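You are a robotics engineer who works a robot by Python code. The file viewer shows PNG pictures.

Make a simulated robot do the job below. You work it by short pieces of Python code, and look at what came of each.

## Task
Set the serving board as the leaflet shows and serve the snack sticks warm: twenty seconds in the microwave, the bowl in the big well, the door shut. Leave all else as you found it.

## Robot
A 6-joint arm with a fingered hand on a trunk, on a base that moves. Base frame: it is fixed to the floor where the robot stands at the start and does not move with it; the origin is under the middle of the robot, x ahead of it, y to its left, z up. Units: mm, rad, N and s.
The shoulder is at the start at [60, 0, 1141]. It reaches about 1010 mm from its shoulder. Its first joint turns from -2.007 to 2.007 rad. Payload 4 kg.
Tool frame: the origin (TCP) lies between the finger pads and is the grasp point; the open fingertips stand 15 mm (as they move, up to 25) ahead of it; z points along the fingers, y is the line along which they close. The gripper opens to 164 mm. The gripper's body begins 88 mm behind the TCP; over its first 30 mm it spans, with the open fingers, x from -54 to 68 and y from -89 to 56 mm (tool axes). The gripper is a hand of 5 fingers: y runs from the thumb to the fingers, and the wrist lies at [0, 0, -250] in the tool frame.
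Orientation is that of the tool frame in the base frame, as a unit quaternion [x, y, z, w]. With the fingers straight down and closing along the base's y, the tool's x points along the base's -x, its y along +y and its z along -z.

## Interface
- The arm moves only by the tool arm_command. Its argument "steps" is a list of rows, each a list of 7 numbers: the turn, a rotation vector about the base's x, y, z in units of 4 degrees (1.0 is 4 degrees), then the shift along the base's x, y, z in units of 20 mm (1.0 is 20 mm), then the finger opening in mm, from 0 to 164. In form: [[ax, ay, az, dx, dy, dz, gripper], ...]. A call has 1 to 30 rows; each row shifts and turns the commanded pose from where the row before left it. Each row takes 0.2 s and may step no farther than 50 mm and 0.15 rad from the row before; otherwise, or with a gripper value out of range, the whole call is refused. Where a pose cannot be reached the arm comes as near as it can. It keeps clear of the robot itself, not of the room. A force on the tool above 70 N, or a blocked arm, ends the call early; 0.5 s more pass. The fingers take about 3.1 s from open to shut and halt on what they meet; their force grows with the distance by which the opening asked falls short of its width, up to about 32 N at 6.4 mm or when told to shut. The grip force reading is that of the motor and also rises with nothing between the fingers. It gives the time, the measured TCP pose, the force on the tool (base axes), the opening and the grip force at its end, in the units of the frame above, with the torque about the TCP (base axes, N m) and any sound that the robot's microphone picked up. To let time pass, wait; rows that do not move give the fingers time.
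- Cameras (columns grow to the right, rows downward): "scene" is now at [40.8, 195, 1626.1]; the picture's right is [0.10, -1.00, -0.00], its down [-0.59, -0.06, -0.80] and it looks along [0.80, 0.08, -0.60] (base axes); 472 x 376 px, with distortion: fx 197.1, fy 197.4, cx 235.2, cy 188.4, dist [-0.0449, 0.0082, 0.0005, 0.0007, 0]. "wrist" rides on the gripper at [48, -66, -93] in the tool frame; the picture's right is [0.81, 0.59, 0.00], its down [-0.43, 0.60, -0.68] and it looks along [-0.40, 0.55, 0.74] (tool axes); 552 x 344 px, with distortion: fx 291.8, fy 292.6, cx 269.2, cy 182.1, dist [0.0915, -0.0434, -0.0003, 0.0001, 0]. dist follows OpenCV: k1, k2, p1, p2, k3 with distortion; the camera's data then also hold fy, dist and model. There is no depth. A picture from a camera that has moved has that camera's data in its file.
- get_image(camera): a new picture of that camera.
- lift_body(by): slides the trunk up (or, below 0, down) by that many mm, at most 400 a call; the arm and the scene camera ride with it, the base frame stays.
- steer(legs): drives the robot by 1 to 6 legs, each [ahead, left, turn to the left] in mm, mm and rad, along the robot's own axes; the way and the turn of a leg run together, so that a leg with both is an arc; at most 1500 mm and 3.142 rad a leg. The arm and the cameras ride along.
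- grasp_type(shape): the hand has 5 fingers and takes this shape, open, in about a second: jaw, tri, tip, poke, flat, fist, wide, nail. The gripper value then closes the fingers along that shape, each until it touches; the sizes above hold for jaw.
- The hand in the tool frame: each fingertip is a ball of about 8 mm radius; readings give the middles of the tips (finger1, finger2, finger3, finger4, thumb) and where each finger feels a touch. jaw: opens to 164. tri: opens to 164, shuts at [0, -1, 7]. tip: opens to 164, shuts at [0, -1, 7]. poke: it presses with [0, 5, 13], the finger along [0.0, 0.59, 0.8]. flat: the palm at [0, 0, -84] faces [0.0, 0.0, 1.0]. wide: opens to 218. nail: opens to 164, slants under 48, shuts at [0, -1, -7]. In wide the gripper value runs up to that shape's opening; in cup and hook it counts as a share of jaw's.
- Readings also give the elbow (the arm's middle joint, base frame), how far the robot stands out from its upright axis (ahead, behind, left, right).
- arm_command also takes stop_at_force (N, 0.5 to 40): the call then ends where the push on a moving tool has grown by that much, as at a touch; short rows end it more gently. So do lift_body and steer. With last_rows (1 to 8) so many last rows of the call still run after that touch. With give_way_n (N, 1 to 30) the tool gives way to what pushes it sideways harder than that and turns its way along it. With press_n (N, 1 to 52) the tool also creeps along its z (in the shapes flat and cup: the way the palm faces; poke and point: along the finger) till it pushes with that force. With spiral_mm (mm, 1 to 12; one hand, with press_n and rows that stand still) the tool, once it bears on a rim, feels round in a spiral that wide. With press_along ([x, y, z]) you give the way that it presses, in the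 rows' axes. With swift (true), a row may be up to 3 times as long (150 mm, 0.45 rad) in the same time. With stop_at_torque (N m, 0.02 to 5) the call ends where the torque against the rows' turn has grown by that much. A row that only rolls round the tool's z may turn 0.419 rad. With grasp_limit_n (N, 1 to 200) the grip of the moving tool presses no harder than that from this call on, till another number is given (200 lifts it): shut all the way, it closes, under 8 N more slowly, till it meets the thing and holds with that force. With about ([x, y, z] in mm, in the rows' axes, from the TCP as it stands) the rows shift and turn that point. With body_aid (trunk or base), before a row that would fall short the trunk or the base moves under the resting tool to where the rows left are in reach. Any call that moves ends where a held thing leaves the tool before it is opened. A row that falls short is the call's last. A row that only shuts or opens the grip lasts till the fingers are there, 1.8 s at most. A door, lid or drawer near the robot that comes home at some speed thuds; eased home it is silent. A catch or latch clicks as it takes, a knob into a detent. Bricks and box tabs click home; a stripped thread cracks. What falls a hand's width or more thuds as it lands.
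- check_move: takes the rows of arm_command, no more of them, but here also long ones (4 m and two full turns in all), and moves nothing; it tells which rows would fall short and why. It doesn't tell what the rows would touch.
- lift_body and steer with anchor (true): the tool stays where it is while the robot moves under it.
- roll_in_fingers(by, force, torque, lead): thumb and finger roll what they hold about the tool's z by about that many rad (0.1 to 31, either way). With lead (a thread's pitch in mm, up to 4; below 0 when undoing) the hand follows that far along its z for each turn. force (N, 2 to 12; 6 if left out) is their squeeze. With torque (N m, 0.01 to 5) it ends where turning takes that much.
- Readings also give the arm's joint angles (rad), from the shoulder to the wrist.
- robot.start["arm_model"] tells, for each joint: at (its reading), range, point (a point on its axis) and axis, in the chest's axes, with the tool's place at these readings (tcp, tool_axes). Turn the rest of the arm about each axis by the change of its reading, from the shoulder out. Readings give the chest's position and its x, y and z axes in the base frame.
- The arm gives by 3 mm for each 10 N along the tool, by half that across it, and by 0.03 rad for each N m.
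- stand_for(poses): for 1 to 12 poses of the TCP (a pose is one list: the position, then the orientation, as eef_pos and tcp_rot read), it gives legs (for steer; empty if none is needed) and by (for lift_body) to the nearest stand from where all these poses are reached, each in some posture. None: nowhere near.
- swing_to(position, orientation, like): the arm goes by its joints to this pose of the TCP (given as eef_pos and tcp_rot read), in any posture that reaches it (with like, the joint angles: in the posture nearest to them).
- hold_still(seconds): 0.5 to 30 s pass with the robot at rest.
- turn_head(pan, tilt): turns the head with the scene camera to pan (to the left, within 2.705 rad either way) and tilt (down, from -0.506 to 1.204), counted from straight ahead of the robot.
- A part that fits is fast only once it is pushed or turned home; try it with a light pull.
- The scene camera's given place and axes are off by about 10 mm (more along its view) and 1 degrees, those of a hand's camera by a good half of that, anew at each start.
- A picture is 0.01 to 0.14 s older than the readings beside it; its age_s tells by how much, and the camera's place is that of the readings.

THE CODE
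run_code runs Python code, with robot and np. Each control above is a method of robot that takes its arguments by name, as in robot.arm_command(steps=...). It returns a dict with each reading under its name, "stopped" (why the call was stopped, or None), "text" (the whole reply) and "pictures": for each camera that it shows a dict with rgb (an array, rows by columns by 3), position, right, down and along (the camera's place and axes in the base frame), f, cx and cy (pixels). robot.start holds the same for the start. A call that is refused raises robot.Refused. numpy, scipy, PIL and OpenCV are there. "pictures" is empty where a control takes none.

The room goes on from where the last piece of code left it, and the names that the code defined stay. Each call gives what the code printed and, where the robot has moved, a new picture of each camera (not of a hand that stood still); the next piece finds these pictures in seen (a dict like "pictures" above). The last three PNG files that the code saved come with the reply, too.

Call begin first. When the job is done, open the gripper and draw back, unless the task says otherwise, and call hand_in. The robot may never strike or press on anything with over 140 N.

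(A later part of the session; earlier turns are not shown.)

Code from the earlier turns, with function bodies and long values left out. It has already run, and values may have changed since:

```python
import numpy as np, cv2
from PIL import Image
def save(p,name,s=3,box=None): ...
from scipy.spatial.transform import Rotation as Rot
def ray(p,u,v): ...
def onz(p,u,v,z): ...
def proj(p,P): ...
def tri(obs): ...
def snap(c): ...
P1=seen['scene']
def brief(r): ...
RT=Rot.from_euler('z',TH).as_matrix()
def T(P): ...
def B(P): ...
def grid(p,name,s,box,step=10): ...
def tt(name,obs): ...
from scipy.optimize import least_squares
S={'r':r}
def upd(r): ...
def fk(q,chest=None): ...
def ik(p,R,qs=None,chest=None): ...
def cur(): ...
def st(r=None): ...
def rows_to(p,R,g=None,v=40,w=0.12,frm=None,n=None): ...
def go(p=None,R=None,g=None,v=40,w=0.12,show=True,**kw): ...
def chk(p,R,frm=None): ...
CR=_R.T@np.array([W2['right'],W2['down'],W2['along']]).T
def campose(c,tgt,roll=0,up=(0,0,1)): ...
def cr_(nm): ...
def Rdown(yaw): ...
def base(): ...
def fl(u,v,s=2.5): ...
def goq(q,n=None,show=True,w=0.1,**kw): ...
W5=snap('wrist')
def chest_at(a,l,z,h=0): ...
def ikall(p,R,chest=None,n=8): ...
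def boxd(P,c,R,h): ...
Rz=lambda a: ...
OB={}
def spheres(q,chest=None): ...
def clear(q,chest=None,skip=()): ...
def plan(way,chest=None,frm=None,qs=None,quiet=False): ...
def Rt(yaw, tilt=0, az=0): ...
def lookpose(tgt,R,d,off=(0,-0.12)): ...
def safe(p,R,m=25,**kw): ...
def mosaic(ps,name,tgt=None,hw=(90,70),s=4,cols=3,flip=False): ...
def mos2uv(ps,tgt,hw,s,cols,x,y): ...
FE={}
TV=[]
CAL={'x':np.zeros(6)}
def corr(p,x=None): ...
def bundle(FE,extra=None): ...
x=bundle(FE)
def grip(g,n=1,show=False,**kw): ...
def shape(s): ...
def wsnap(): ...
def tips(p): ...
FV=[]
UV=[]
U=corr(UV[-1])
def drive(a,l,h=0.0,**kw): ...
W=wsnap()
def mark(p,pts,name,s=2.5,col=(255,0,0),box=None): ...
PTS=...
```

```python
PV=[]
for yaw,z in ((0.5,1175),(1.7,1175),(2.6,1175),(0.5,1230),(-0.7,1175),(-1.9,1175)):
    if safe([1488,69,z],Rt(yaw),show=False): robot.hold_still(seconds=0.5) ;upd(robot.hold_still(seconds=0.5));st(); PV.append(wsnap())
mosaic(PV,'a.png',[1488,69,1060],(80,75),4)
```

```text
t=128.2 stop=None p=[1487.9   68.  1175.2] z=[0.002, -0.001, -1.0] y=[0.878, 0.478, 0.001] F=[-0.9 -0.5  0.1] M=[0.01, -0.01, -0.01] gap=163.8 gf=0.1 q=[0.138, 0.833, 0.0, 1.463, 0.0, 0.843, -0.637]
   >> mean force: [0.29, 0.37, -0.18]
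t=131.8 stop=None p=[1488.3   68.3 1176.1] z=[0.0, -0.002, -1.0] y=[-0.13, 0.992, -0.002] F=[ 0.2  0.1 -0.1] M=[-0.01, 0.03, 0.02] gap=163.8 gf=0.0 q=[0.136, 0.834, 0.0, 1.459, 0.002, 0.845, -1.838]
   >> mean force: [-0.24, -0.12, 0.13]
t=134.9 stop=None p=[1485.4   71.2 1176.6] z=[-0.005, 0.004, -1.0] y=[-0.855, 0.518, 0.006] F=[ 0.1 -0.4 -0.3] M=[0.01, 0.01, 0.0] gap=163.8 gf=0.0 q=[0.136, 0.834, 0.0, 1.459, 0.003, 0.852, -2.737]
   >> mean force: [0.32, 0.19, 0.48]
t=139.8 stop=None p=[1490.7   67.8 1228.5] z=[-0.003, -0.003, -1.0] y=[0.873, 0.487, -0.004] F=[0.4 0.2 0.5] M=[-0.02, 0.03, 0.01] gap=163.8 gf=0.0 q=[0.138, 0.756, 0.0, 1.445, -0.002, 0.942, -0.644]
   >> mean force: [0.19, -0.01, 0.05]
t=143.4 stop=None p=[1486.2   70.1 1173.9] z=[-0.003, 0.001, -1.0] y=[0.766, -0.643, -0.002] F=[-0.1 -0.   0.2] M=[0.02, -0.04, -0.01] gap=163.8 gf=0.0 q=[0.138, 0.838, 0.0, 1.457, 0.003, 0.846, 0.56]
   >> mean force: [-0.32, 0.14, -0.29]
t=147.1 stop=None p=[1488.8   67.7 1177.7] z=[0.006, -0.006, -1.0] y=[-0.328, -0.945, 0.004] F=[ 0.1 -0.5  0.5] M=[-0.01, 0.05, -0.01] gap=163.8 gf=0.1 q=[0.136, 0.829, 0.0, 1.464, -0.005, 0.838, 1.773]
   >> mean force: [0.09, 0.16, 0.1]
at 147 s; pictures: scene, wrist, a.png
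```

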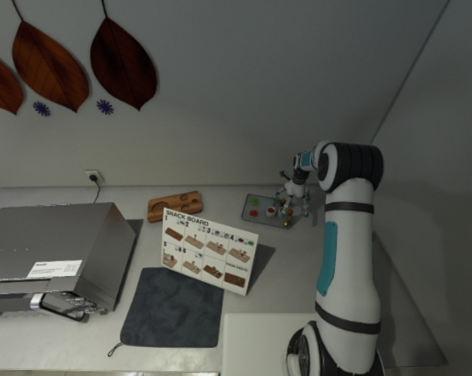

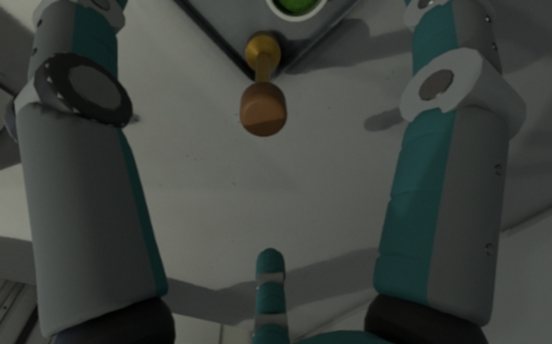

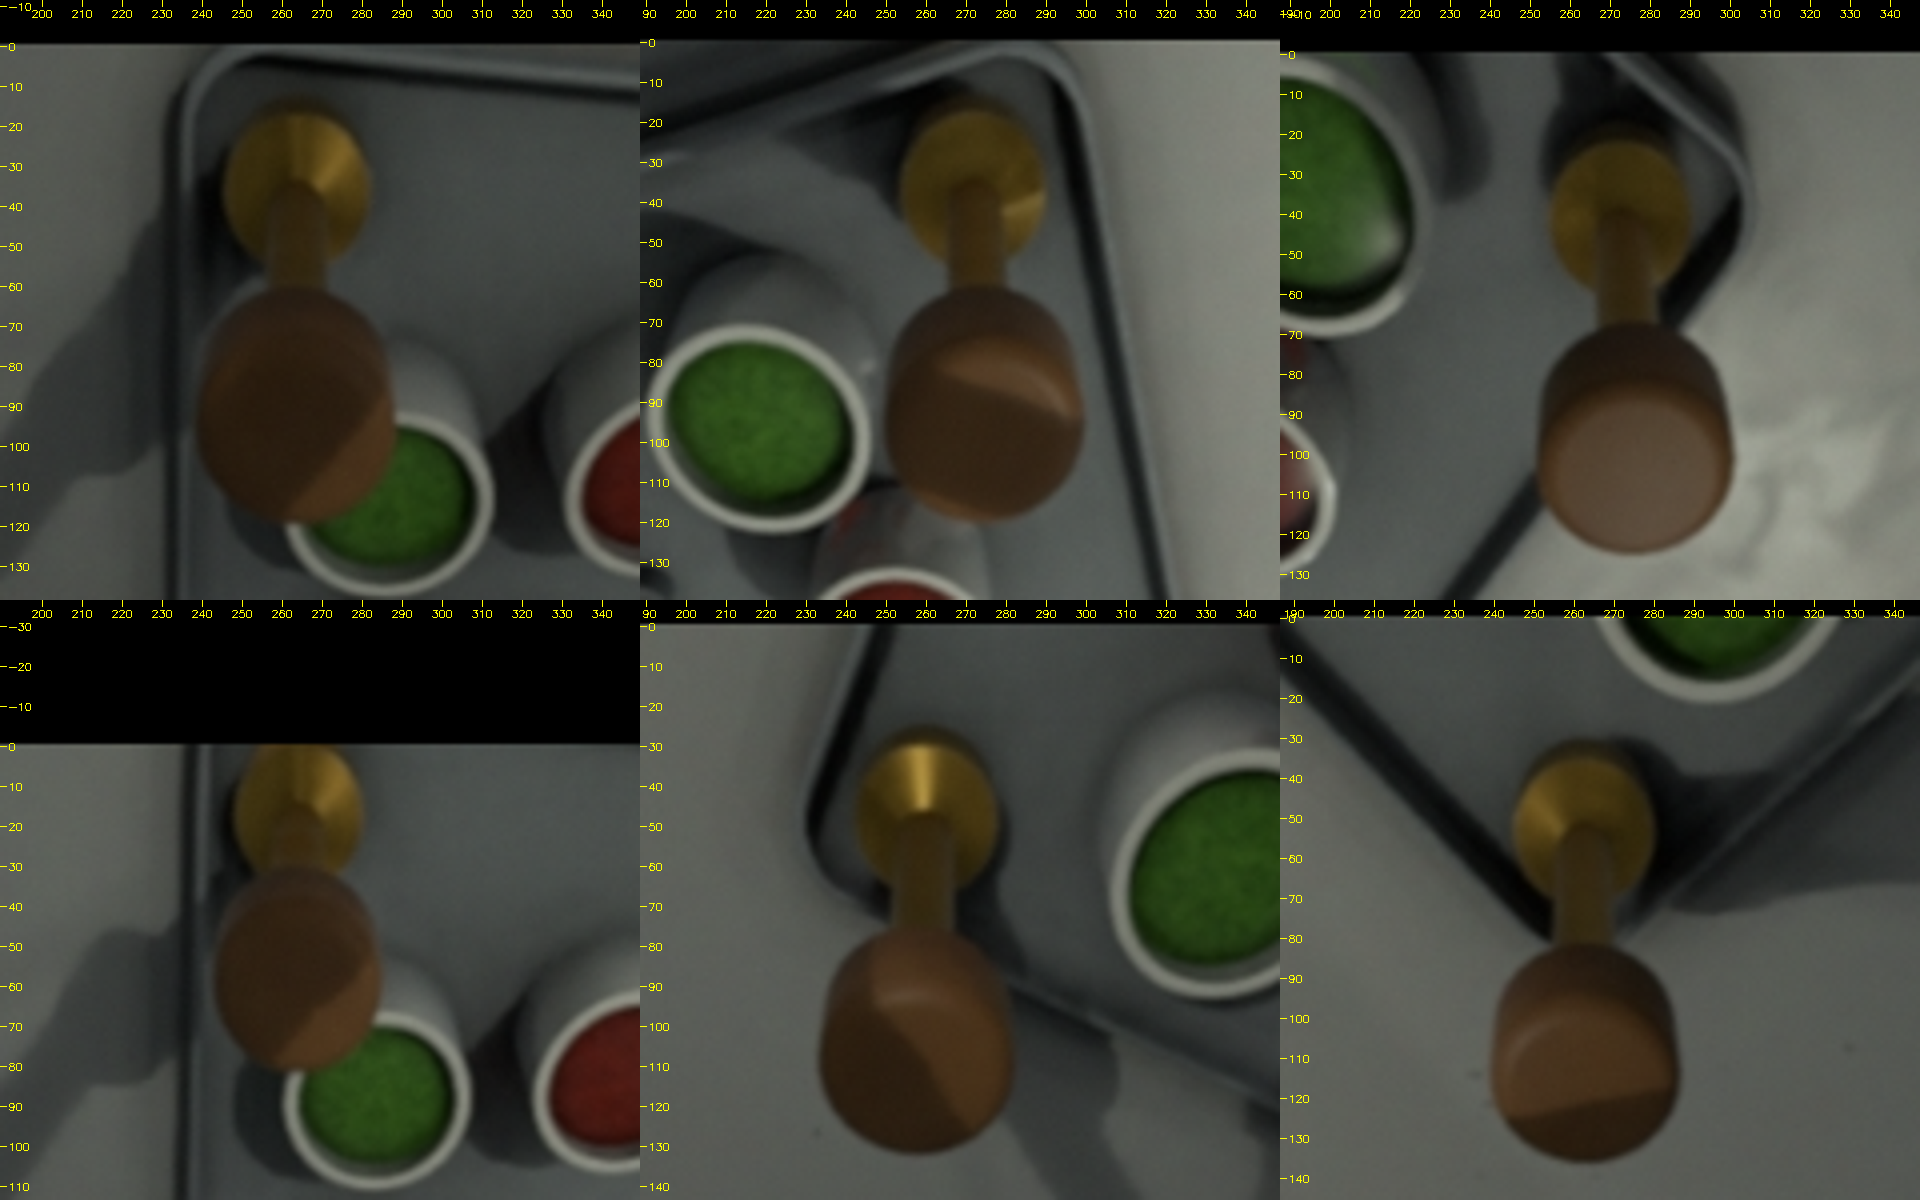

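```python
from scipy.ndimage import map_coordinates,gaussian_filter
def cpts(c,ang,Rn=None):
    o=np.stack([np.cos(ang),np.sin(ang),0*ang],1)*c[3]
    if Rn is not None:o=o@Rn.T
    return (np.array(c[:3])+o)@RT.T
def fmask(p):
    # rough mask of open-hand fingers in wrist picture
    return None
def edges(p,c,arc=(0,180),k=3,mode='edge',n=36,thr=2.0,ulim=None):
    # arc: angles (deg) away from the direction pointing away from the camera
    d=np.array(c[:2])-T(p['position'])[:2];a0=np.arctan2(d[1],d[0])
    rel=np.linspace(-180,180,n*2,endpoint=False);rel=rel[(np.abs(rel)>=arc[0])&(np.abs(rel)<=arc[1])]
    ang=a0+np.radians(rel)
    uv=proj(p,cpts(c,ang));tn=proj(p,cpts(c,ang+0.01))-uv;tn/=np.linalg.norm(tn,axis=1)[:,None]
    nm=np.stack([tn[:,1],-tn[:,0]],1)
    if '_f' not in p: p['_f']=gaussian_filter(p['rgb'].astype(float),(0.6,0.6,0))
    s=np.arange(-k,k+0.01,0.2);out=[]
    H,Wd=p['rgb'].shape[:2]
    for i in range(len(ang)):
        if not(3<uv[i,0]<Wd-4 and 3<uv[i,1]<H-4):continue
        if ulim and not(ulim[0]<uv[i,0]<ulim[1]):continue
        P=uv[i]+s[:,None]*nm[i]
        pr=np.stack([np.mean([map_coordinates(p['_f'][...,ch],[P[:,1]+o*tn[i,1],P[:,0]+o*tn[i,0]],order=1) for o in(-0.7,0,0.7)],0) for ch in range(3)],1)
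        if mode=='edge':
            g=np.gradient(gaussian_filter(pr,(2,0),mode='nearest'),0.2,axis=0);g=np.linalg.norm(g,axis=1)
        else:
            g=gaussian_filter(pr.min(1),2,mode='nearest');g=g-g.min()
        j=g.argmax()
        if j<2 or j>len(s)-3 or g[j]<thr:continue
        den=g[j-1]-2*g[j]+g[j+1];dj=0.5*(g[j-1]-g[j+1])/den if den<0 else 0
        out.append((ang[i],*(uv[i]+(s[j]+0.2*dj)*nm[i]),*nm[i]))
    return np.array(out).reshape(-1,5)
def fitcirc(C,obs,cal=False,its=(6,4,2.5,2),fix={},ties=[],quiet=False):
    # C: name->[a,l,z,r]; obs: (name,pic,dict)
    names=list(C);z=np.r_[CAL['x'],np.concatenate([np.array(C[n],float) for n in names])]
    for k in its:
        E=[(names.index(n),p,edges(corr(p,z[:6]),z[6+4*names.index(n):10+4*names.index(n)],k=k,**o)) for n,p,o in obs]
        def f(z):
            res=[np.r_[z[:3]/5,z[3:6]/0.01]*1.0 if cal else (z[:6]-CAL['x'])*np.r_[1,1,1,300,300,300]*100]
            for i,p,e in E:
                if len(e): res.append(((proj(corr(p,z[:6]),cpts(z[6+4*i:10+4*i],e[:,0]))-e[:,1:3])*e[:,3:5]).sum(1))
            for (n,j),v in fix.items(): res.append([(z[6+4*names.index(n)+j]-v)*20])
            for n1,n2,js in ties: res.append([(z[6+4*names.index(n1)+j]-z[6+4*names.index(n2)+j])*20 for j in js])
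            return np.concatenate(res)
        s=least_squares(f,z,loss='soft_l1',f_scale=0.5,x_scale=np.r_[1,1,1,.003,.003,.003,np.ones(len(z)-6)]);z=s.x
    out={n:z[6+4*i:10+4*i] for i,n in enumerate(names)}
    if not quiet:
        if cal: print('cal',np.round(z[:3],2).tolist(),np.round(z[3:6],4).tolist())
        print('med res',round(float(np.median(np.abs(s.fun[6:]))),2),'n',len(s.fun),out)
    return out,z[:6]
def showc(ps,C,name,tgt,hw=(80,75),s=4,cols=3,x=None,gain=1.5):
    ims=[]
    for p in ps:
        pc=corr(p,x);u,v=np.round(proj(pc,B(tgt))[0]).astype(int)
        box=(u-hw[0],v-hw[1],u+hw[0],v+hw[1])
        q=dict(pc);q['rgb']=np.clip(p['rgb']*gain,0,255).astype(np.uint8)
        pts=[T(x_) for c in C.values() for x_ in cpts(c,np.linspace(0,6.283,24,endpoint=False))]
        im=Image.fromarray(q['rgb']).crop(box);im=np.array(im.resize((im.width*s,im.height*s),Image.BICUBIC))
        if pts:
          for uu,vv in proj(pc,[B(x_) for x_ in pts]):
            if abs(uu)<3000 and abs(vv)<3000: cv2.circle(im,(int((uu-box[0]+.5)*s),int((vv-box[1]+.5)*s)),1,(0,255,255),-1)
        ims.append(im)
    while len(ims)%cols: ims.append(ims[0]*0)
    Image.fromarray(np.vstack([np.hstack(ims[i:i+cols]) for i in range(0,len(ims),cols)])).save(name)
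FE2={'pt':[mos2uv(PV,[1488,69,1060],(80,75),4,3,*xy) for xy in[(296,430),(984,428),(1636,463),(298,985),(917,1063),(1585,1075)]],
 'pf':[mos2uv(PV,[1488,69,1060],(80,75),4,3,*xy) for xy in[(297,190),(973,188),(1621,217),(298,812),(927,820),(1584,832)]],
 'gc':[mos2uv(PV,[1488,69,1060],(80,75),4,3,*xy) for xy in[(390,503),(758,428),(377,1100)]]}
x2=bundle({**FE,**FE2})
```

```text
cal [0.44, -6.0, -11.24] [-0.0197, 0.0016, 0.009] rms 0.5733111858488878 [0.3285, 2.212, 2.4798, 0.0038, 0.001, 0.0028]
hole [1659.   725.6 1007.3]
small [1635.   596.3 1005.3]
wg [1659.6  665.6 1005.1]
wr [1577.6  641.3 1004.8]
big [1578.1  791.9 1000.1]
rcup [1550.5  145.7 1028.5]
gcup [1545.9   80.1 1029.6]
gknob [1640.2  232.4 1011.2]
rknob [1554.8  240.  1010.2]
flag [1620.   117.4 1051.3]
ptop [1485.    67.9 1105.9]
pt [1482.6   67.3 1105. ]
pf [1482.5   66.8 1000.5]
gc [1544.3   79.2 1028. ]
at 147 s; pictures: none, as the robot has not moved
```

```python
CAL['x']=x2
C={'head':[1482.6,67.3,1103,16],'foot':[1482.5,66.8,999,16],'gc':[1544.3,79.2,1028,22],'rc':[1549,144.5,1028,22],
   'gc0':[1545.9,80.1,1029,22],'rc0':[1550.5,145.7,1029,22]}
obs=[]
for p in PV:
    obs+=[('head',p,dict(arc=(0,75))),('foot',p,dict(arc=(40,100)))]
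UL=(140,385)
for i,p in enumerate(PV):
    if i in(0,3): obs+=[('gc',p,dict(arc=(0,100),mode='ridge',ulim=UL,thr=10)),('rc',p,dict(arc=(0,180),mode='ridge',ulim=UL,thr=10))]
    else: obs+=[('gc',p,dict(arc=(0,180),mode='ridge',ulim=UL,thr=10)),('rc',p,dict(arc=(0,180),mode='ridge',ulim=UL,thr=10))]
for i,p in enumerate(TV):
    obs+=[('rc0',p,dict(arc=(0,180),mode='ridge',thr=10))]
    if i<2: obs+=[('gc0',p,dict(arc=(0,180),mode='ridge',thr=10))]
C1,x3=fitcirc(C,obs,cal=True,its=(4,3,2,2),ties=[('gc','rc',(2,3)),('gc0','rc0',(2,3)),('gc','gc0',(2,3))])
showc(PV,{k:v for k,v in C1.items() if '0' not in k},'a.png',[1488,69,1060],(110,75),3,x=x3)
p=FV[1];print(proj(corr(p,x3),tips(p))*1.2)
```

```text
cal [-0.25, -10.11, -10.58] [-0.0222, 0.0067, 0.006]
med res 0.25 n 1363 {'head': array([1482.3,   67.2, 1100.7,   15.6]), 'foot': array([1482.1,   66.6,  996.3,   15.7]), 'gc': array([1544.2,   80. , 1024. ,   23.5]), 'rc': array([1548. ,  147.2, 1024. ,   23.5]), 'gc0': array([1547.5,   79.1, 1024. ,   23.6]), 'rc0': array([1550.9,  146.9, 1024. ,   23.7])}
[[365.3 177.1]
 [385.9 238.6]
 [321.9 266.3]
 [258.  236.4]
 [268.9 171.7]]
at 147 s; pictures: a.png
```

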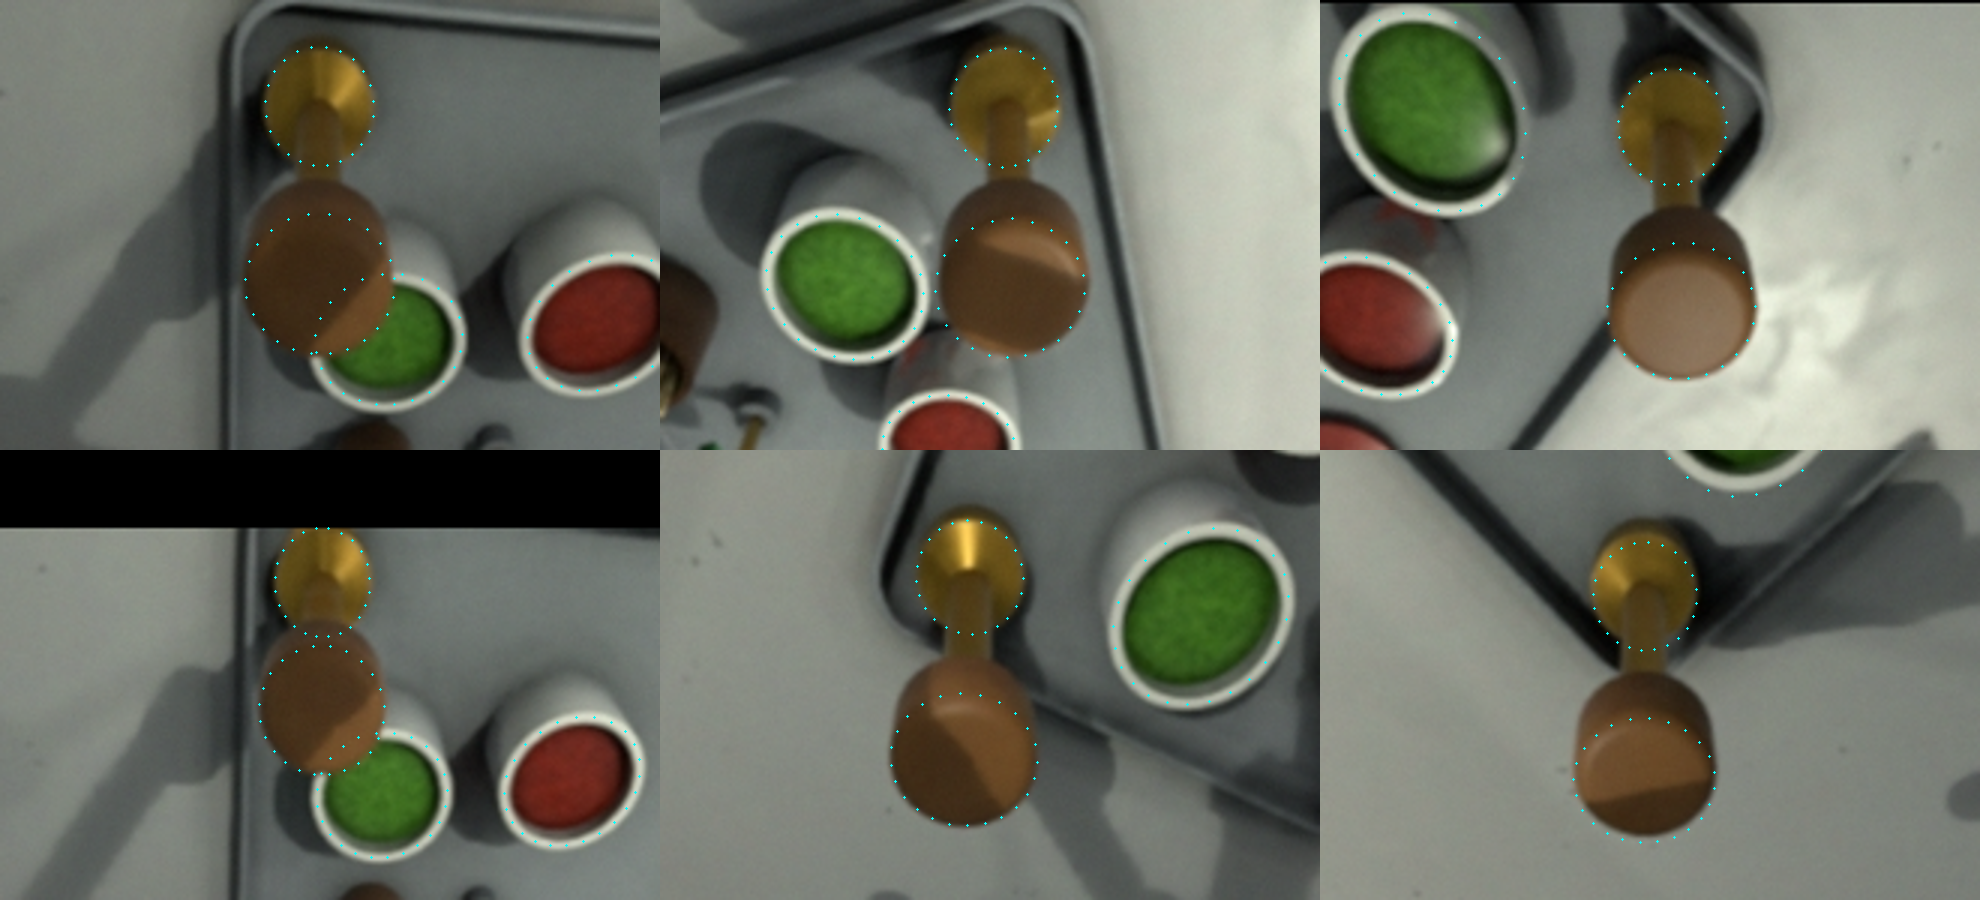

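```python
CAL['x']=x3
safe([1400,-40,1190],Rt(0.5),show=False)
shape('tip');grip(16,2);grip(16,2)
safe([1400,-50,1045],Rt(0.5),m=15)
TB=[wsnap()]
p,R=cur()
r=go(p+[0,0,-75],R,v=4,stop_at_force=2.5)
print(r['fingertips'],T(tips({'r':r})))
TB.append(wsnap())
go(cur()[0]+[0,0,50],R)
save(TB[1],'a.png',2)
```

```text
t=158.1 stop=None p=[1399.5  -51.8 1044.9] z=[0.001, 0.002, -1.0] y=[0.876, 0.483, 0.002] F=[ 1.2 -0.9  0. ] M=[0.03, -0.03, -0.01] gap=16.4 gf=0.0 q=[0.372, 0.984, 0.0, 1.606, 0.005, 0.55, -0.88]
   >> joints allow a turn about the tool's z of: [3.84, -2.094]
t=161.0 stop=stopped in row 12: the force on the tool changed by as much as was asked; the commanded pose now lies on the row's line, as far along as the tool got p=[1401.8  -50.2 1005.6] z=[0.003, 0.001, -1.0] y=[0.876, 0.483, 0.003] F=[ 0.5 -0.   0.3] M=[-0.01, -0.01, -0.01] gap=16.4 gf=0.1 q=[0.37, 1.079, 0.0, 1.548, 0.005, 0.511, -0.878]
   >> touch: [-, -, -, -, [0.1, -17.1, 16.0]]
   >> joints allow a turn about the tool's z of: [3.84, -2.094]
   >> stopped in row 12: the force on the tool changed by as much as was asked; the commanded pose now lies on the row's line, as far along as the tool got
[[113.5, -35.5, -10.6], [8.9, 12.9, 6.3], [-9.6, 12.8, 6.8], [-112.3, -36.2, -10.5], [-0.2, -16.5, 5.9]] [[1315.9   32.  1016.1]
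 [1408.8  -36.2  999.3]
 [1417.7  -52.4  998.8]
 [1424.3 -166.  1016. ]
 [1387.5  -58.3  999.7]]
t=161.8 stop=None p=[1402.   -49.3 1056.5] z=[0.004, -0.002, -1.0] y=[0.876, 0.482, 0.003] F=[-0.1 -0.6 -1. ] M=[-0.04, 0.05, -0.01] gap=16.5 gf=0.1 q=[0.368, 0.962, 0.0, 1.611, 0.005, 0.565, -0.876]
   >> joints allow a turn about the tool's z of: [3.84, -2.094]
at 162 s; pictures: scene, wrist, a.png
```

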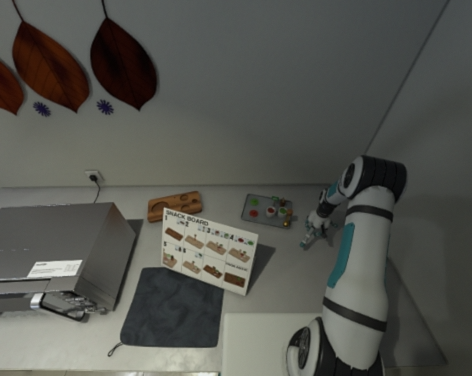

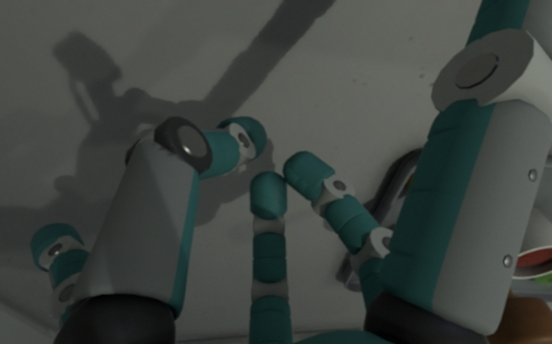

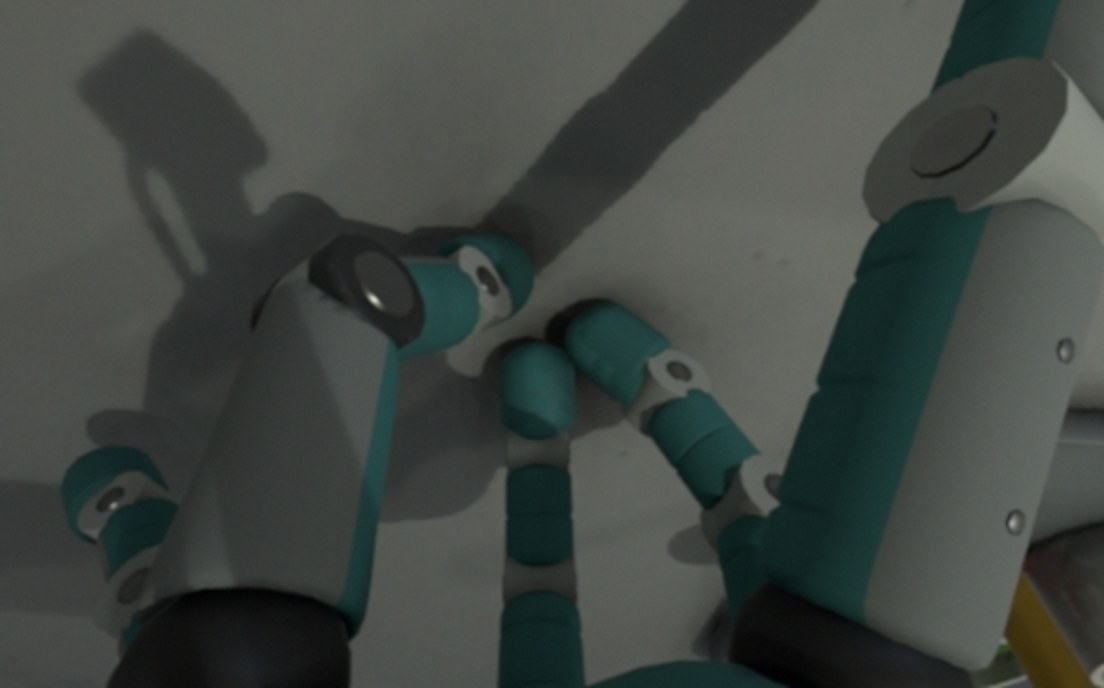

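```python
TB.append(wsnap())
go([1400,-50,1110],Rt(0.5),show=False);TB.append(wsnap())
for p in TB: p['rgb0']=p['rgb']
X=T(onz(corr(TB[1]),379,128,985));print(X)
ims=[]
for p in TB:
    q=dict(corr(p));q['rgb']=np.clip((p['rgb'].astype(float)-40)*3,0,255).astype(np.uint8);ims.append(q)
mosaic(ims,'a.png',X,(50,50),5,cols=4);SPK=ims
```

```text
[1391.1    3.   985. ]
at 163 s; pictures: scene, wrist, a.png
```

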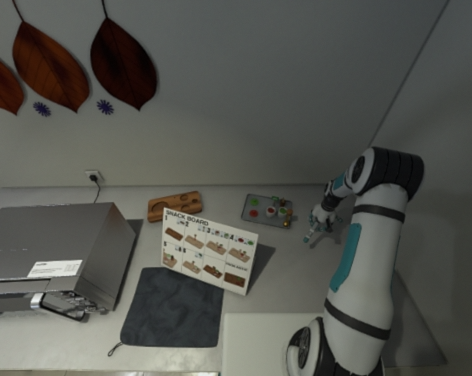

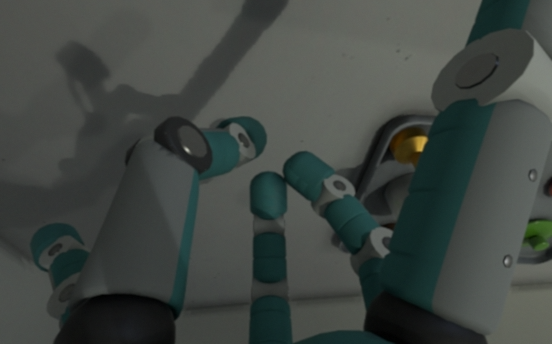

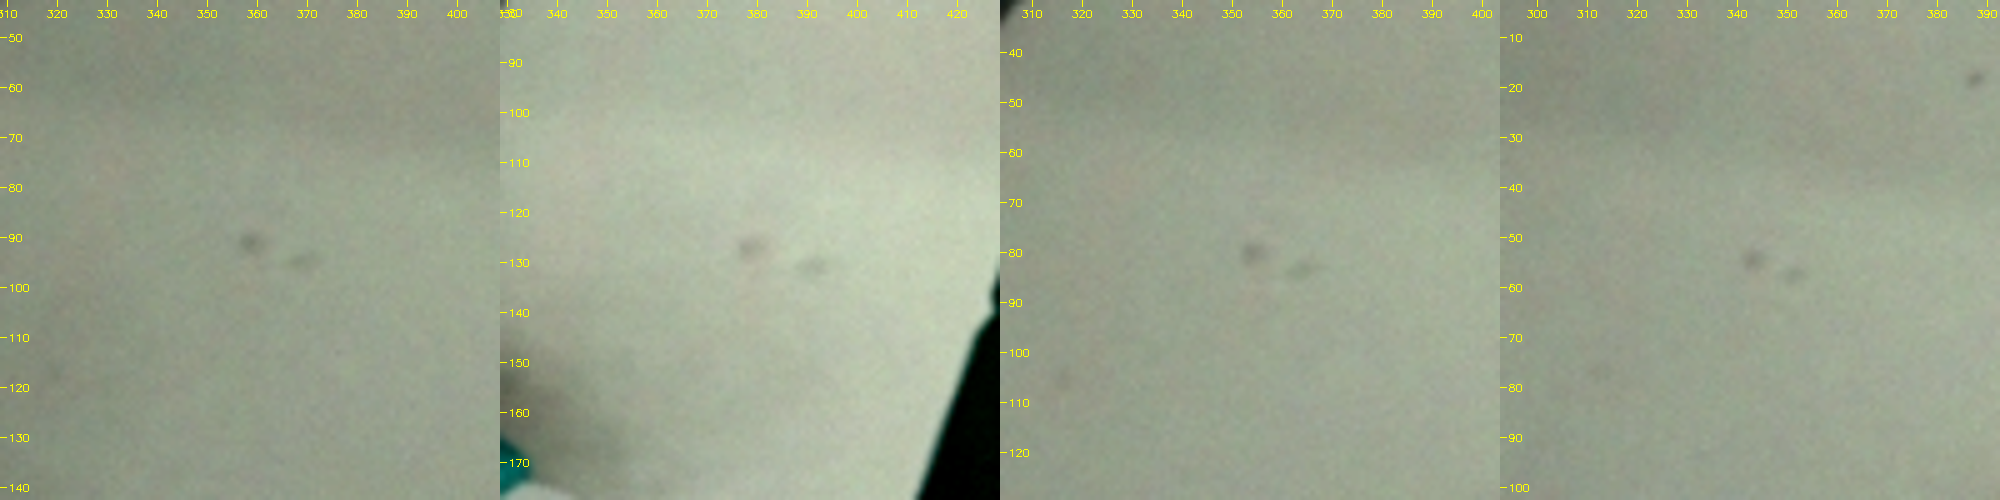

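```python
a=tt('A',[mos2uv(SPK,X,(50,50),5,4,*xy) for xy in[(252,243),(753,247),(1255,254),(1753,260)]])
b=tt('B',[mos2uv(SPK,X,(50,50),5,4,*xy) for xy in[(301,262),(812,266),(1301,270),(1792,275)]])
dz=990-(a[2]+b[2])/2
x4=x3.copy();x4[:3]+=CR.T@np.array([0,0,-dz]);print(dz,np.round(x4,3).tolist())
p=FV[1];print(proj(corr(p,x4),tips(p))*1.2)
print(proj(corr(TB[1],x4),tips(TB[1])))
```

```text
A [1394.4    4.9  978.9] [1.2, 0.5, 0.3, 0.5]
B [1397.2   10.7  979.2] [1.0, 0.4, 0.1, 0.6]
10.915608312833456 [-0.236, -2.738, -18.627, -0.022, 0.007, 0.006]
[[362.5 159.2]
 [382.3 220.1]
 [321.7 247.8]
 [261.2 217.9]
 [271.8 154. ]]
[[ 573.6 -110.5]
 [ 296.5  170.3]
 [ 267.2  184.9]
 [  54.   237.9]
 [ 246.1  141.5]]
at 163 s; pictures: none, as the robot has not moved
```

```python
CAL['x']=x4
def fine(p,R,n=2,tol=0.6,**kw):
    for i in range(n+1):
        p0,R0=cur()
        if np.linalg.norm(p0-p)<tol and Rot.from_matrix(R@R0.T).magnitude()<0.004:break
        r=go(p,R,show=False,**kw)
        if r['stopped']:break
    st()
POST=np.array([1482.3,67.0,1114.])
go([1400,-50,1190],Rt(0.5),g=56,show=False);grip(56,2)
fine([*POST[:2],1160],Rt(0.5))
a=wsnap()
fine([*POST[:2],1132],Rt(0.5),v=15)
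b=wsnap()
C={'head':[1482.3,67.2,1111.6,15.6],'foot':[1482.1,66.6,1007.2,15.7]}
showc([a,b],C,'a.png',[1482,67,1090],(130,110),3,cols=2)
```

```text
t=166.6 stop=None p=[1483.1   67.8 1160. ] z=[0.002, 0.004, -1.0] y=[0.876, 0.482, 0.003] F=[-0.7 -0.7  0.4] M=[0.03, 0.02, 0.02] gap=56.0 gf=0.0 q=[0.141, 0.848, 0.0, 1.48, 0.007, 0.81, -0.649]
   >> joints allow a turn about the tool's z of: [3.665, -2.269]
t=169.1 stop=None p=[1482.    68.5 1132.8] z=[-0.001, 0.003, -1.0] y=[0.877, 0.481, 0.0] F=[-0.2  0.4  0.4] M=[0.02, -0.02, 0.01] gap=56.0 gf=0.1 q=[0.14, 0.901, 0.0, 1.47, 0.005, 0.771, -0.646]
   >> joints allow a turn about the tool's z of: [3.665, -2.269]
at 169 s; pictures: scene, wrist, a.png
```

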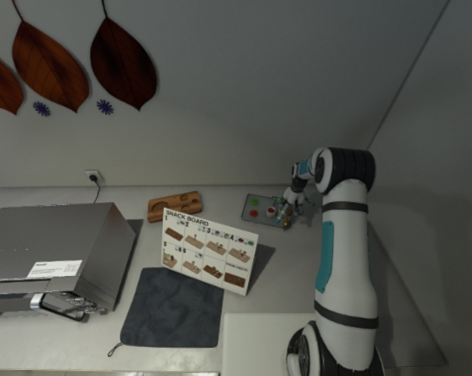

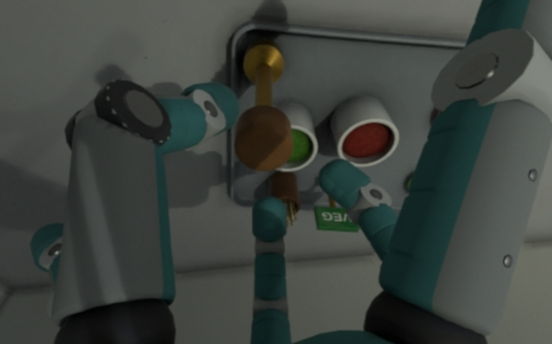

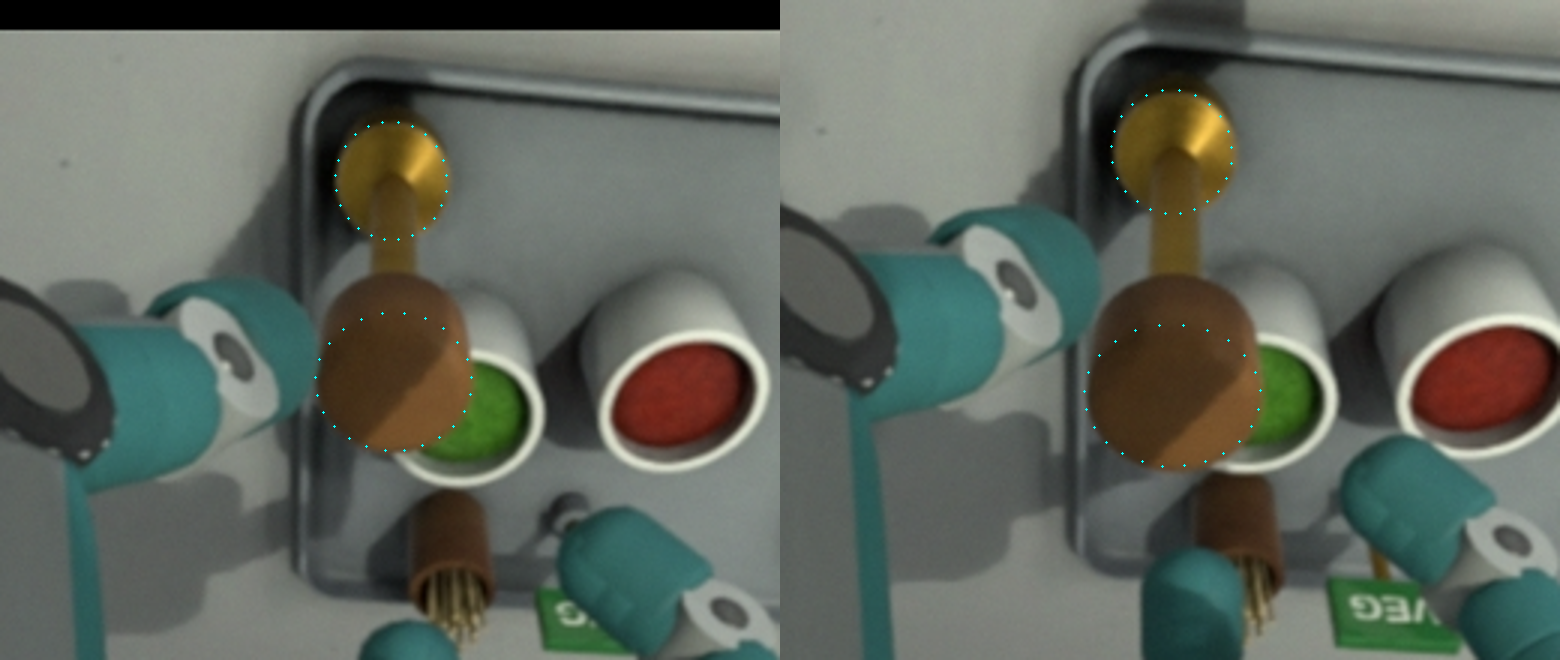

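```python
fine([1482.2,67.3,1108],Rt(0.5),v=8,stop_at_force=4)
a=wsnap()
grip(40,2)
r=grip(0,3,show=True,grasp_limit_n=6);print(r['fingertips'])
r=grip(0,3,show=True,grasp_limit_n=20);print(r['fingertips'])
b=wsnap()
showc([a,b],C,'a.png',[1482,67,1090],(130,110),3,cols=2)
```

```text
t=171.7 stop=None p=[1483.    66.4 1108.4] z=[0.007, 0.001, -1.0] y=[0.88, 0.474, 0.007] F=[ 0.3  0.2 -0.1] M=[-0.02, -0.05, -0.01] gap=56.0 gf=0.0 q=[0.143, 0.948, 0.0, 1.454, 0.005, 0.731, -0.642]
   >> joints allow a turn about the tool's z of: [3.665, -2.269]
t=174.9 stop=None p=[1484.    65.4 1106.5] z=[0.005, 0.002, -1.0] y=[0.881, 0.473, 0.006] F=[-0.1  0.6  0.4] M=[0.0, -0.01, -0.01] gap=28.6 gf=5.9 q=[0.145, 0.948, 0.0, 1.454, 0.007, 0.731, -0.644]
   >> mean force: [-0.16, 0.1, 0.2]
   >> touch: [-, [9.3, 11.7, 6.9], [-8.9, 12.2, 7.6], -, [0.2, -17.0, 6.4]]
   >> joints allow a turn about the tool's z of: [3.665, -2.269]
[[100.6, -32.4, -0.8], [12.4, 17.0, 6.8], [-12.1, 17.1, 5.9], [-101.6, -33.2, -2.2], [-0.2, -22.4, 5.9]]
t=175.8 stop=None p=[1484.    65.4 1106.3] z=[0.007, 0.001, -1.0] y=[0.88, 0.474, 0.007] F=[-0.2 -1.3  0.3] M=[-0.02, 0.02, -0.01] gap=28.2 gf=19.8 q=[0.145, 0.948, 0.0, 1.454, 0.007, 0.731, -0.644]
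   >> mean force: [0.11, 0.14, 0.01]
   >> touch: [-, [9.1, 11.7, 6.0], [-8.6, 11.6, 5.2], -, [0.6, -15.6, 5.9]]
   >> joints allow a turn about the tool's z of: [3.665, -2.269]
[[91.8, -30.2, 3.6], [11.2, 15.7, 5.3], [-12.2, 15.9, 5.7], [-94.9, -31.6, 2.9], [-0.4, -20.2, 6.3]]
at 176 s; pictures: scene, wrist, a.png
```

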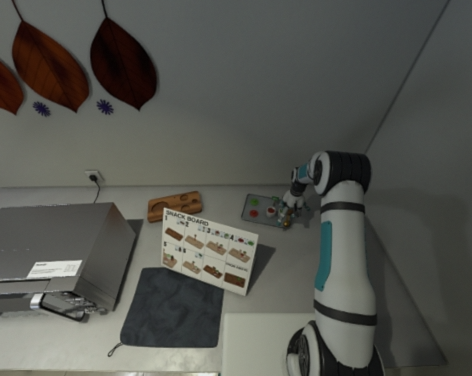

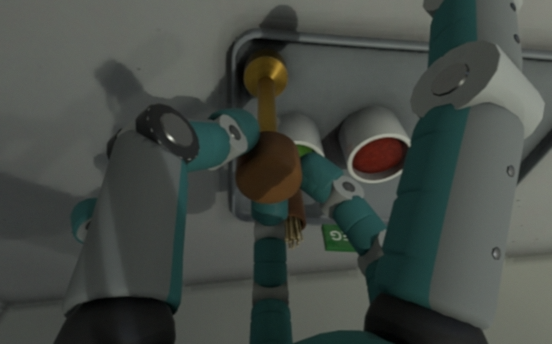

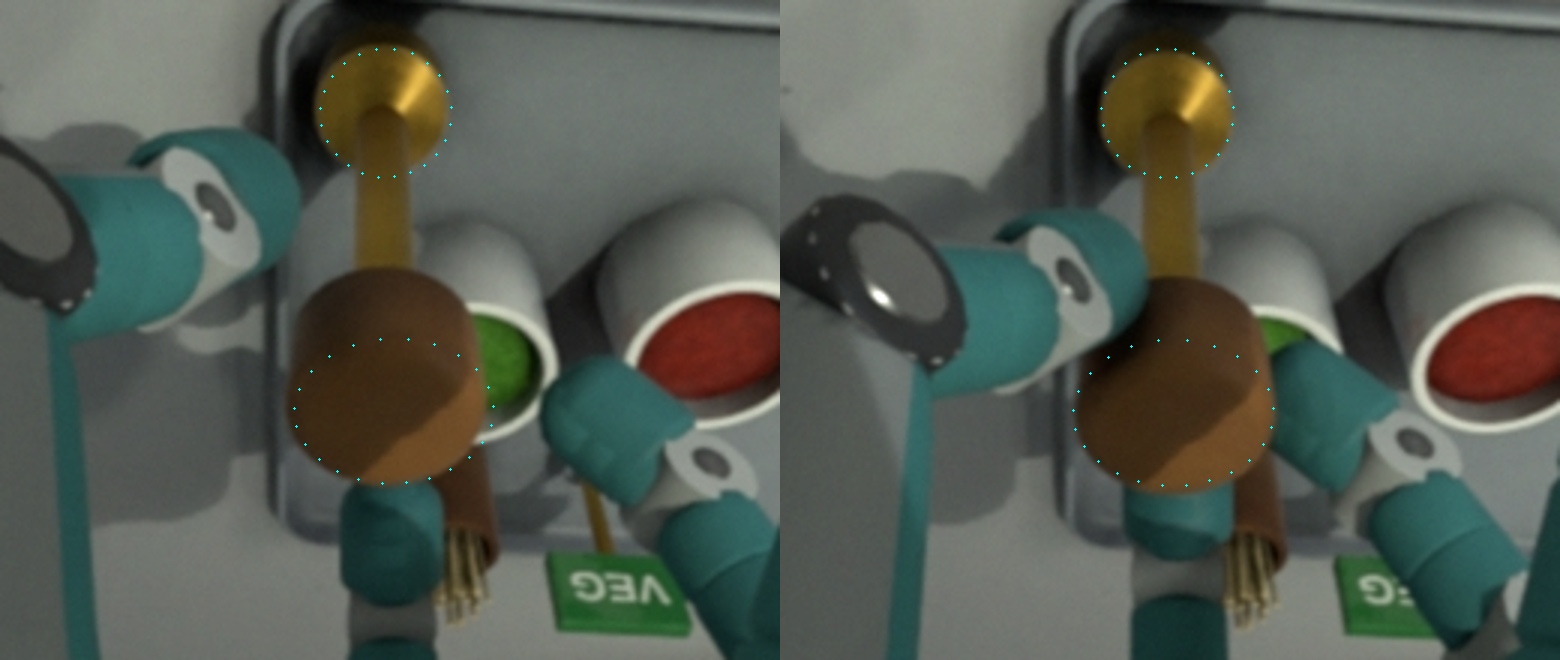

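```python
p,R=cur()
go(p+[0,0,30],R,v=8);HP=[wsnap()]
safe([1470,100,1400],Rt(0.5));HP.append(wsnap())
showc(HP,{},'a.png',cur()[0]+[0,0,-40],(130,110),3,cols=2) if 0 else None
Image.fromarray(np.hstack([q['rgb'][20:240,170:380] for q in HP])).resize((1260,660),Image.BICUBIC).save('a.png')
print(S['r']['fingertips'])
```

```text
t=177.0 stop=None p=[1483.3   67.3 1138.2] z=[0.007, 0.001, -1.0] y=[0.88, 0.474, 0.007] F=[ 0.7  0.4 -2.2] M=[-0.0, -0.03, 0.0] gap=28.2 gf=19.8 q=[0.143, 0.89, 0.0, 1.473, 0.005, 0.77, -0.642]
   >> touch: [-, [9.5, 12.1, 6.0], [-9.2, 12.5, 5.8], -, [0.1, -16.1, 6.1]]
   >> joints allow a turn about the tool's z of: [3.665, -2.269]
t=179.6 stop=None p=[1469.5   98.3 1398.5] z=[0.003, 0.001, -1.0] y=[0.876, 0.482, 0.003] F=[ 0.1 -0.4 -1.9] M=[0.0, 0.0, -0.02] gap=28.3 gf=19.7 q=[0.094, 0.49, 0.0, 1.428, 0.002, 1.222, -0.597]
   >> touch: [-, [8.7, 12.2, 5.9], [-8.8, 12.2, 5.7], -, [-0.9, -16.3, 5.7]]
   >> joints allow a turn about the tool's z of: [3.491, -2.269]
[[88.5, -28.4, 4.6], [11.2, 15.7, 5.3], [-12.2, 15.9, 5.7], [-94.9, -31.6, 2.9], [-0.4, -20.2, 6.3]]
at 180 s; pictures: scene, wrist, a.png
```

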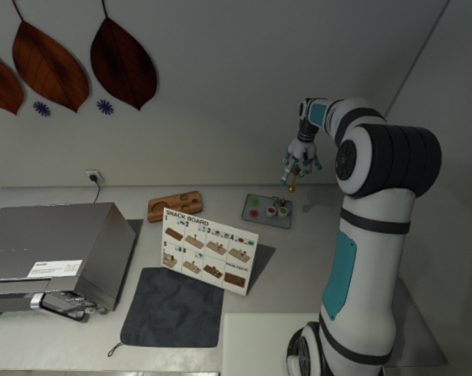

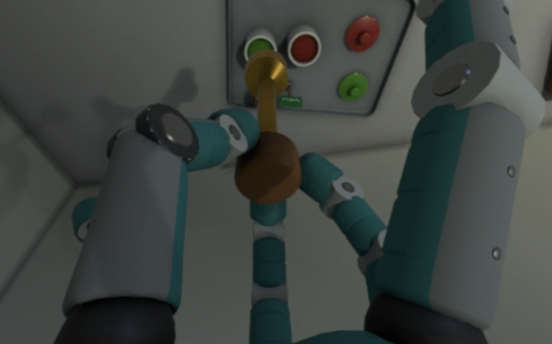

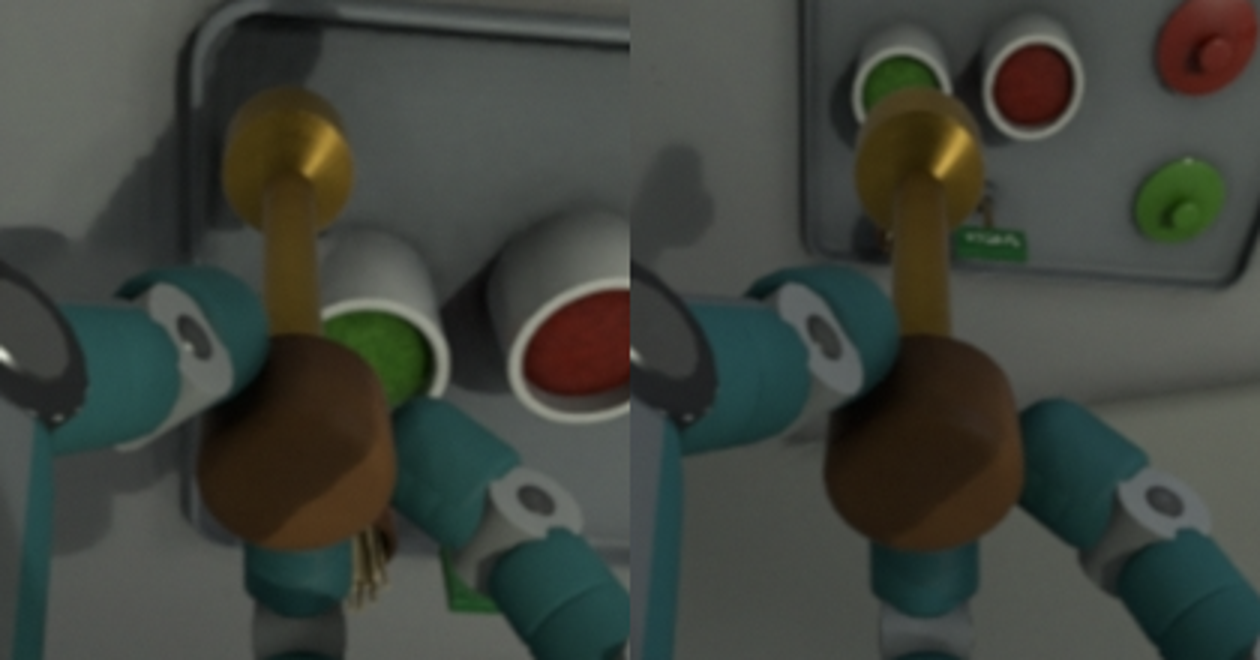

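```python
drive(800,640);drive(815,680);st()
print(clear(S['r']['joint angles']))
STUD=np.array([1611,705,1015.])
SV=[]
for p,yaw in (([1530,700,1300],0.5),([1550,700,1200],0.3)):
    plan([(p,Rt(yaw))])
```

```text
base (array([793.2, 650.7]), -0.002) None 3.3
base (array([815.8, 677.7]), 0.002) None 1.5
t=184.4 stop=None p=[1469.9  626.9 1397.7] z=[0.0, 0.0, -1.0] y=[0.877, 0.481, 0.0] F=[-0.3  0.4 -1. ] M=[-0.02, 0.0, -0.01] gap=27.7 gf=20.4 q=[0.093, 0.489, 0.0, 1.428, 0.002, 1.222, -0.595]
   >> touch: [-, [9.3, 12.4, 5.6], [-8.8, 12.3, 5.7], -, [0.3, -16.4, 5.9]]
{'mw': (200, 'f0'), 'leaf': (135, 'f0'), 'wall': (262, 'palm'), 'rwall': (980, 'f3'), 'table': (395, 'upper')}
plan err 0.0 [-0.03, 0.76, 0.0, 1.25, 0.0, 1.13, -0.47] {'mw': (105, 'f0'), 'leaf': (116, 'f4')}
plan err 0.0 [-0.03, 0.95, 0.0, 1.18, 0.0, 1.01, -0.27] {'mw': (112, 'f0'), 'leaf': (91, 'f4')}
at 184 s; pictures: scene, wrist
```

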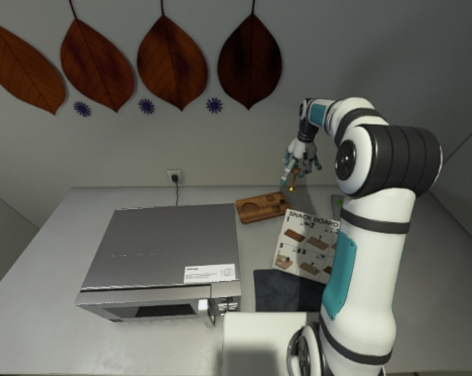

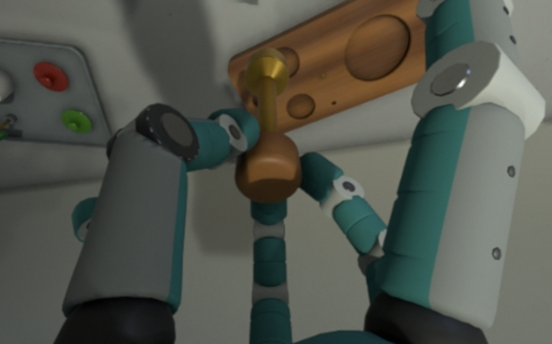

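```python
safe([1540,700,1300],Rt(0.5),show=False)
def offs(yaw,fw,rt):
    h=yaw-0.627;return np.array([np.cos(h),np.sin(h),0])*fw+np.array([-np.sin(h),np.cos(h),0])*rt
for yaw,fw,rt,z in ((0.5,40,45,1200),(0.5,35,40,1155),(1.3,35,40,1155),(-0.2,35,40,1155)):
    p=STUD-offs(yaw,fw,rt);p[2]=z
    if safe(p,Rt(yaw),show=False): upd(robot.hold_still(seconds=0.5));st();SV.append(wsnap())
showc(SV,{},'a.png',STUD,(40,40),10,cols=2)
showc(SV,{},'b.png',STUD,(130,100),3,cols=2)
```

```text
t=188.0 stop=None p=[1563.3  669.4 1219.5] z=[-0.005, 0.004, -1.0] y=[0.876, 0.482, -0.002] F=[-0.1  1.1 -1.3] M=[-0.02, 0.02, 0.0] gap=0.0 gf=13.8 q=[0.019, 0.96, 0.0, 1.101, 0.002, 1.082, -0.522]
   >> mean force: [0.23, -0.51, 0.32]
t=190.5 stop=None p=[1570.7  665.2 1154.8] z=[0.002, -0.001, -1.0] y=[0.877, 0.481, 0.001] F=[-1.2 -0.9 -0.8] M=[-0.05, 0.0, 0.03] gap=0.0 gf=19.9 q=[0.023, 1.075, 0.0, 1.061, 0.002, 1.002, -0.525]
   >> mean force: [0.21, 0.46, -0.1]
t=193.4 stop=None p=[1608.4  654.6 1155.7] z=[-0.004, -0.004, -1.0] y=[0.27, 0.963, -0.005] F=[ 0.7 -0.5 -0.4] M=[0.0, 0.0, -0.03] gap=0.0 gf=19.8 q=[0.035, 1.23, 0.0, 0.763, -0.003, 1.148, -1.33]
   >> mean force: [0.21, 0.1, -0.32]
t=197.4 stop=None p=[1558.8  705.4 1153.8] z=[0.003, -0.008, -1.0] y=[0.981, -0.194, 0.005] F=[ 0.3 -0.   0.2] M=[0.03, 0.04, 0.01] gap=0.0 gf=19.5 q=[-0.035, 1.04, 0.0, 1.131, -0.007, 0.967, 0.237]
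   >> mean force: [0.13, -0.09, -0.55]
at 198 s; pictures: scene, wrist, a.png, b.png
```

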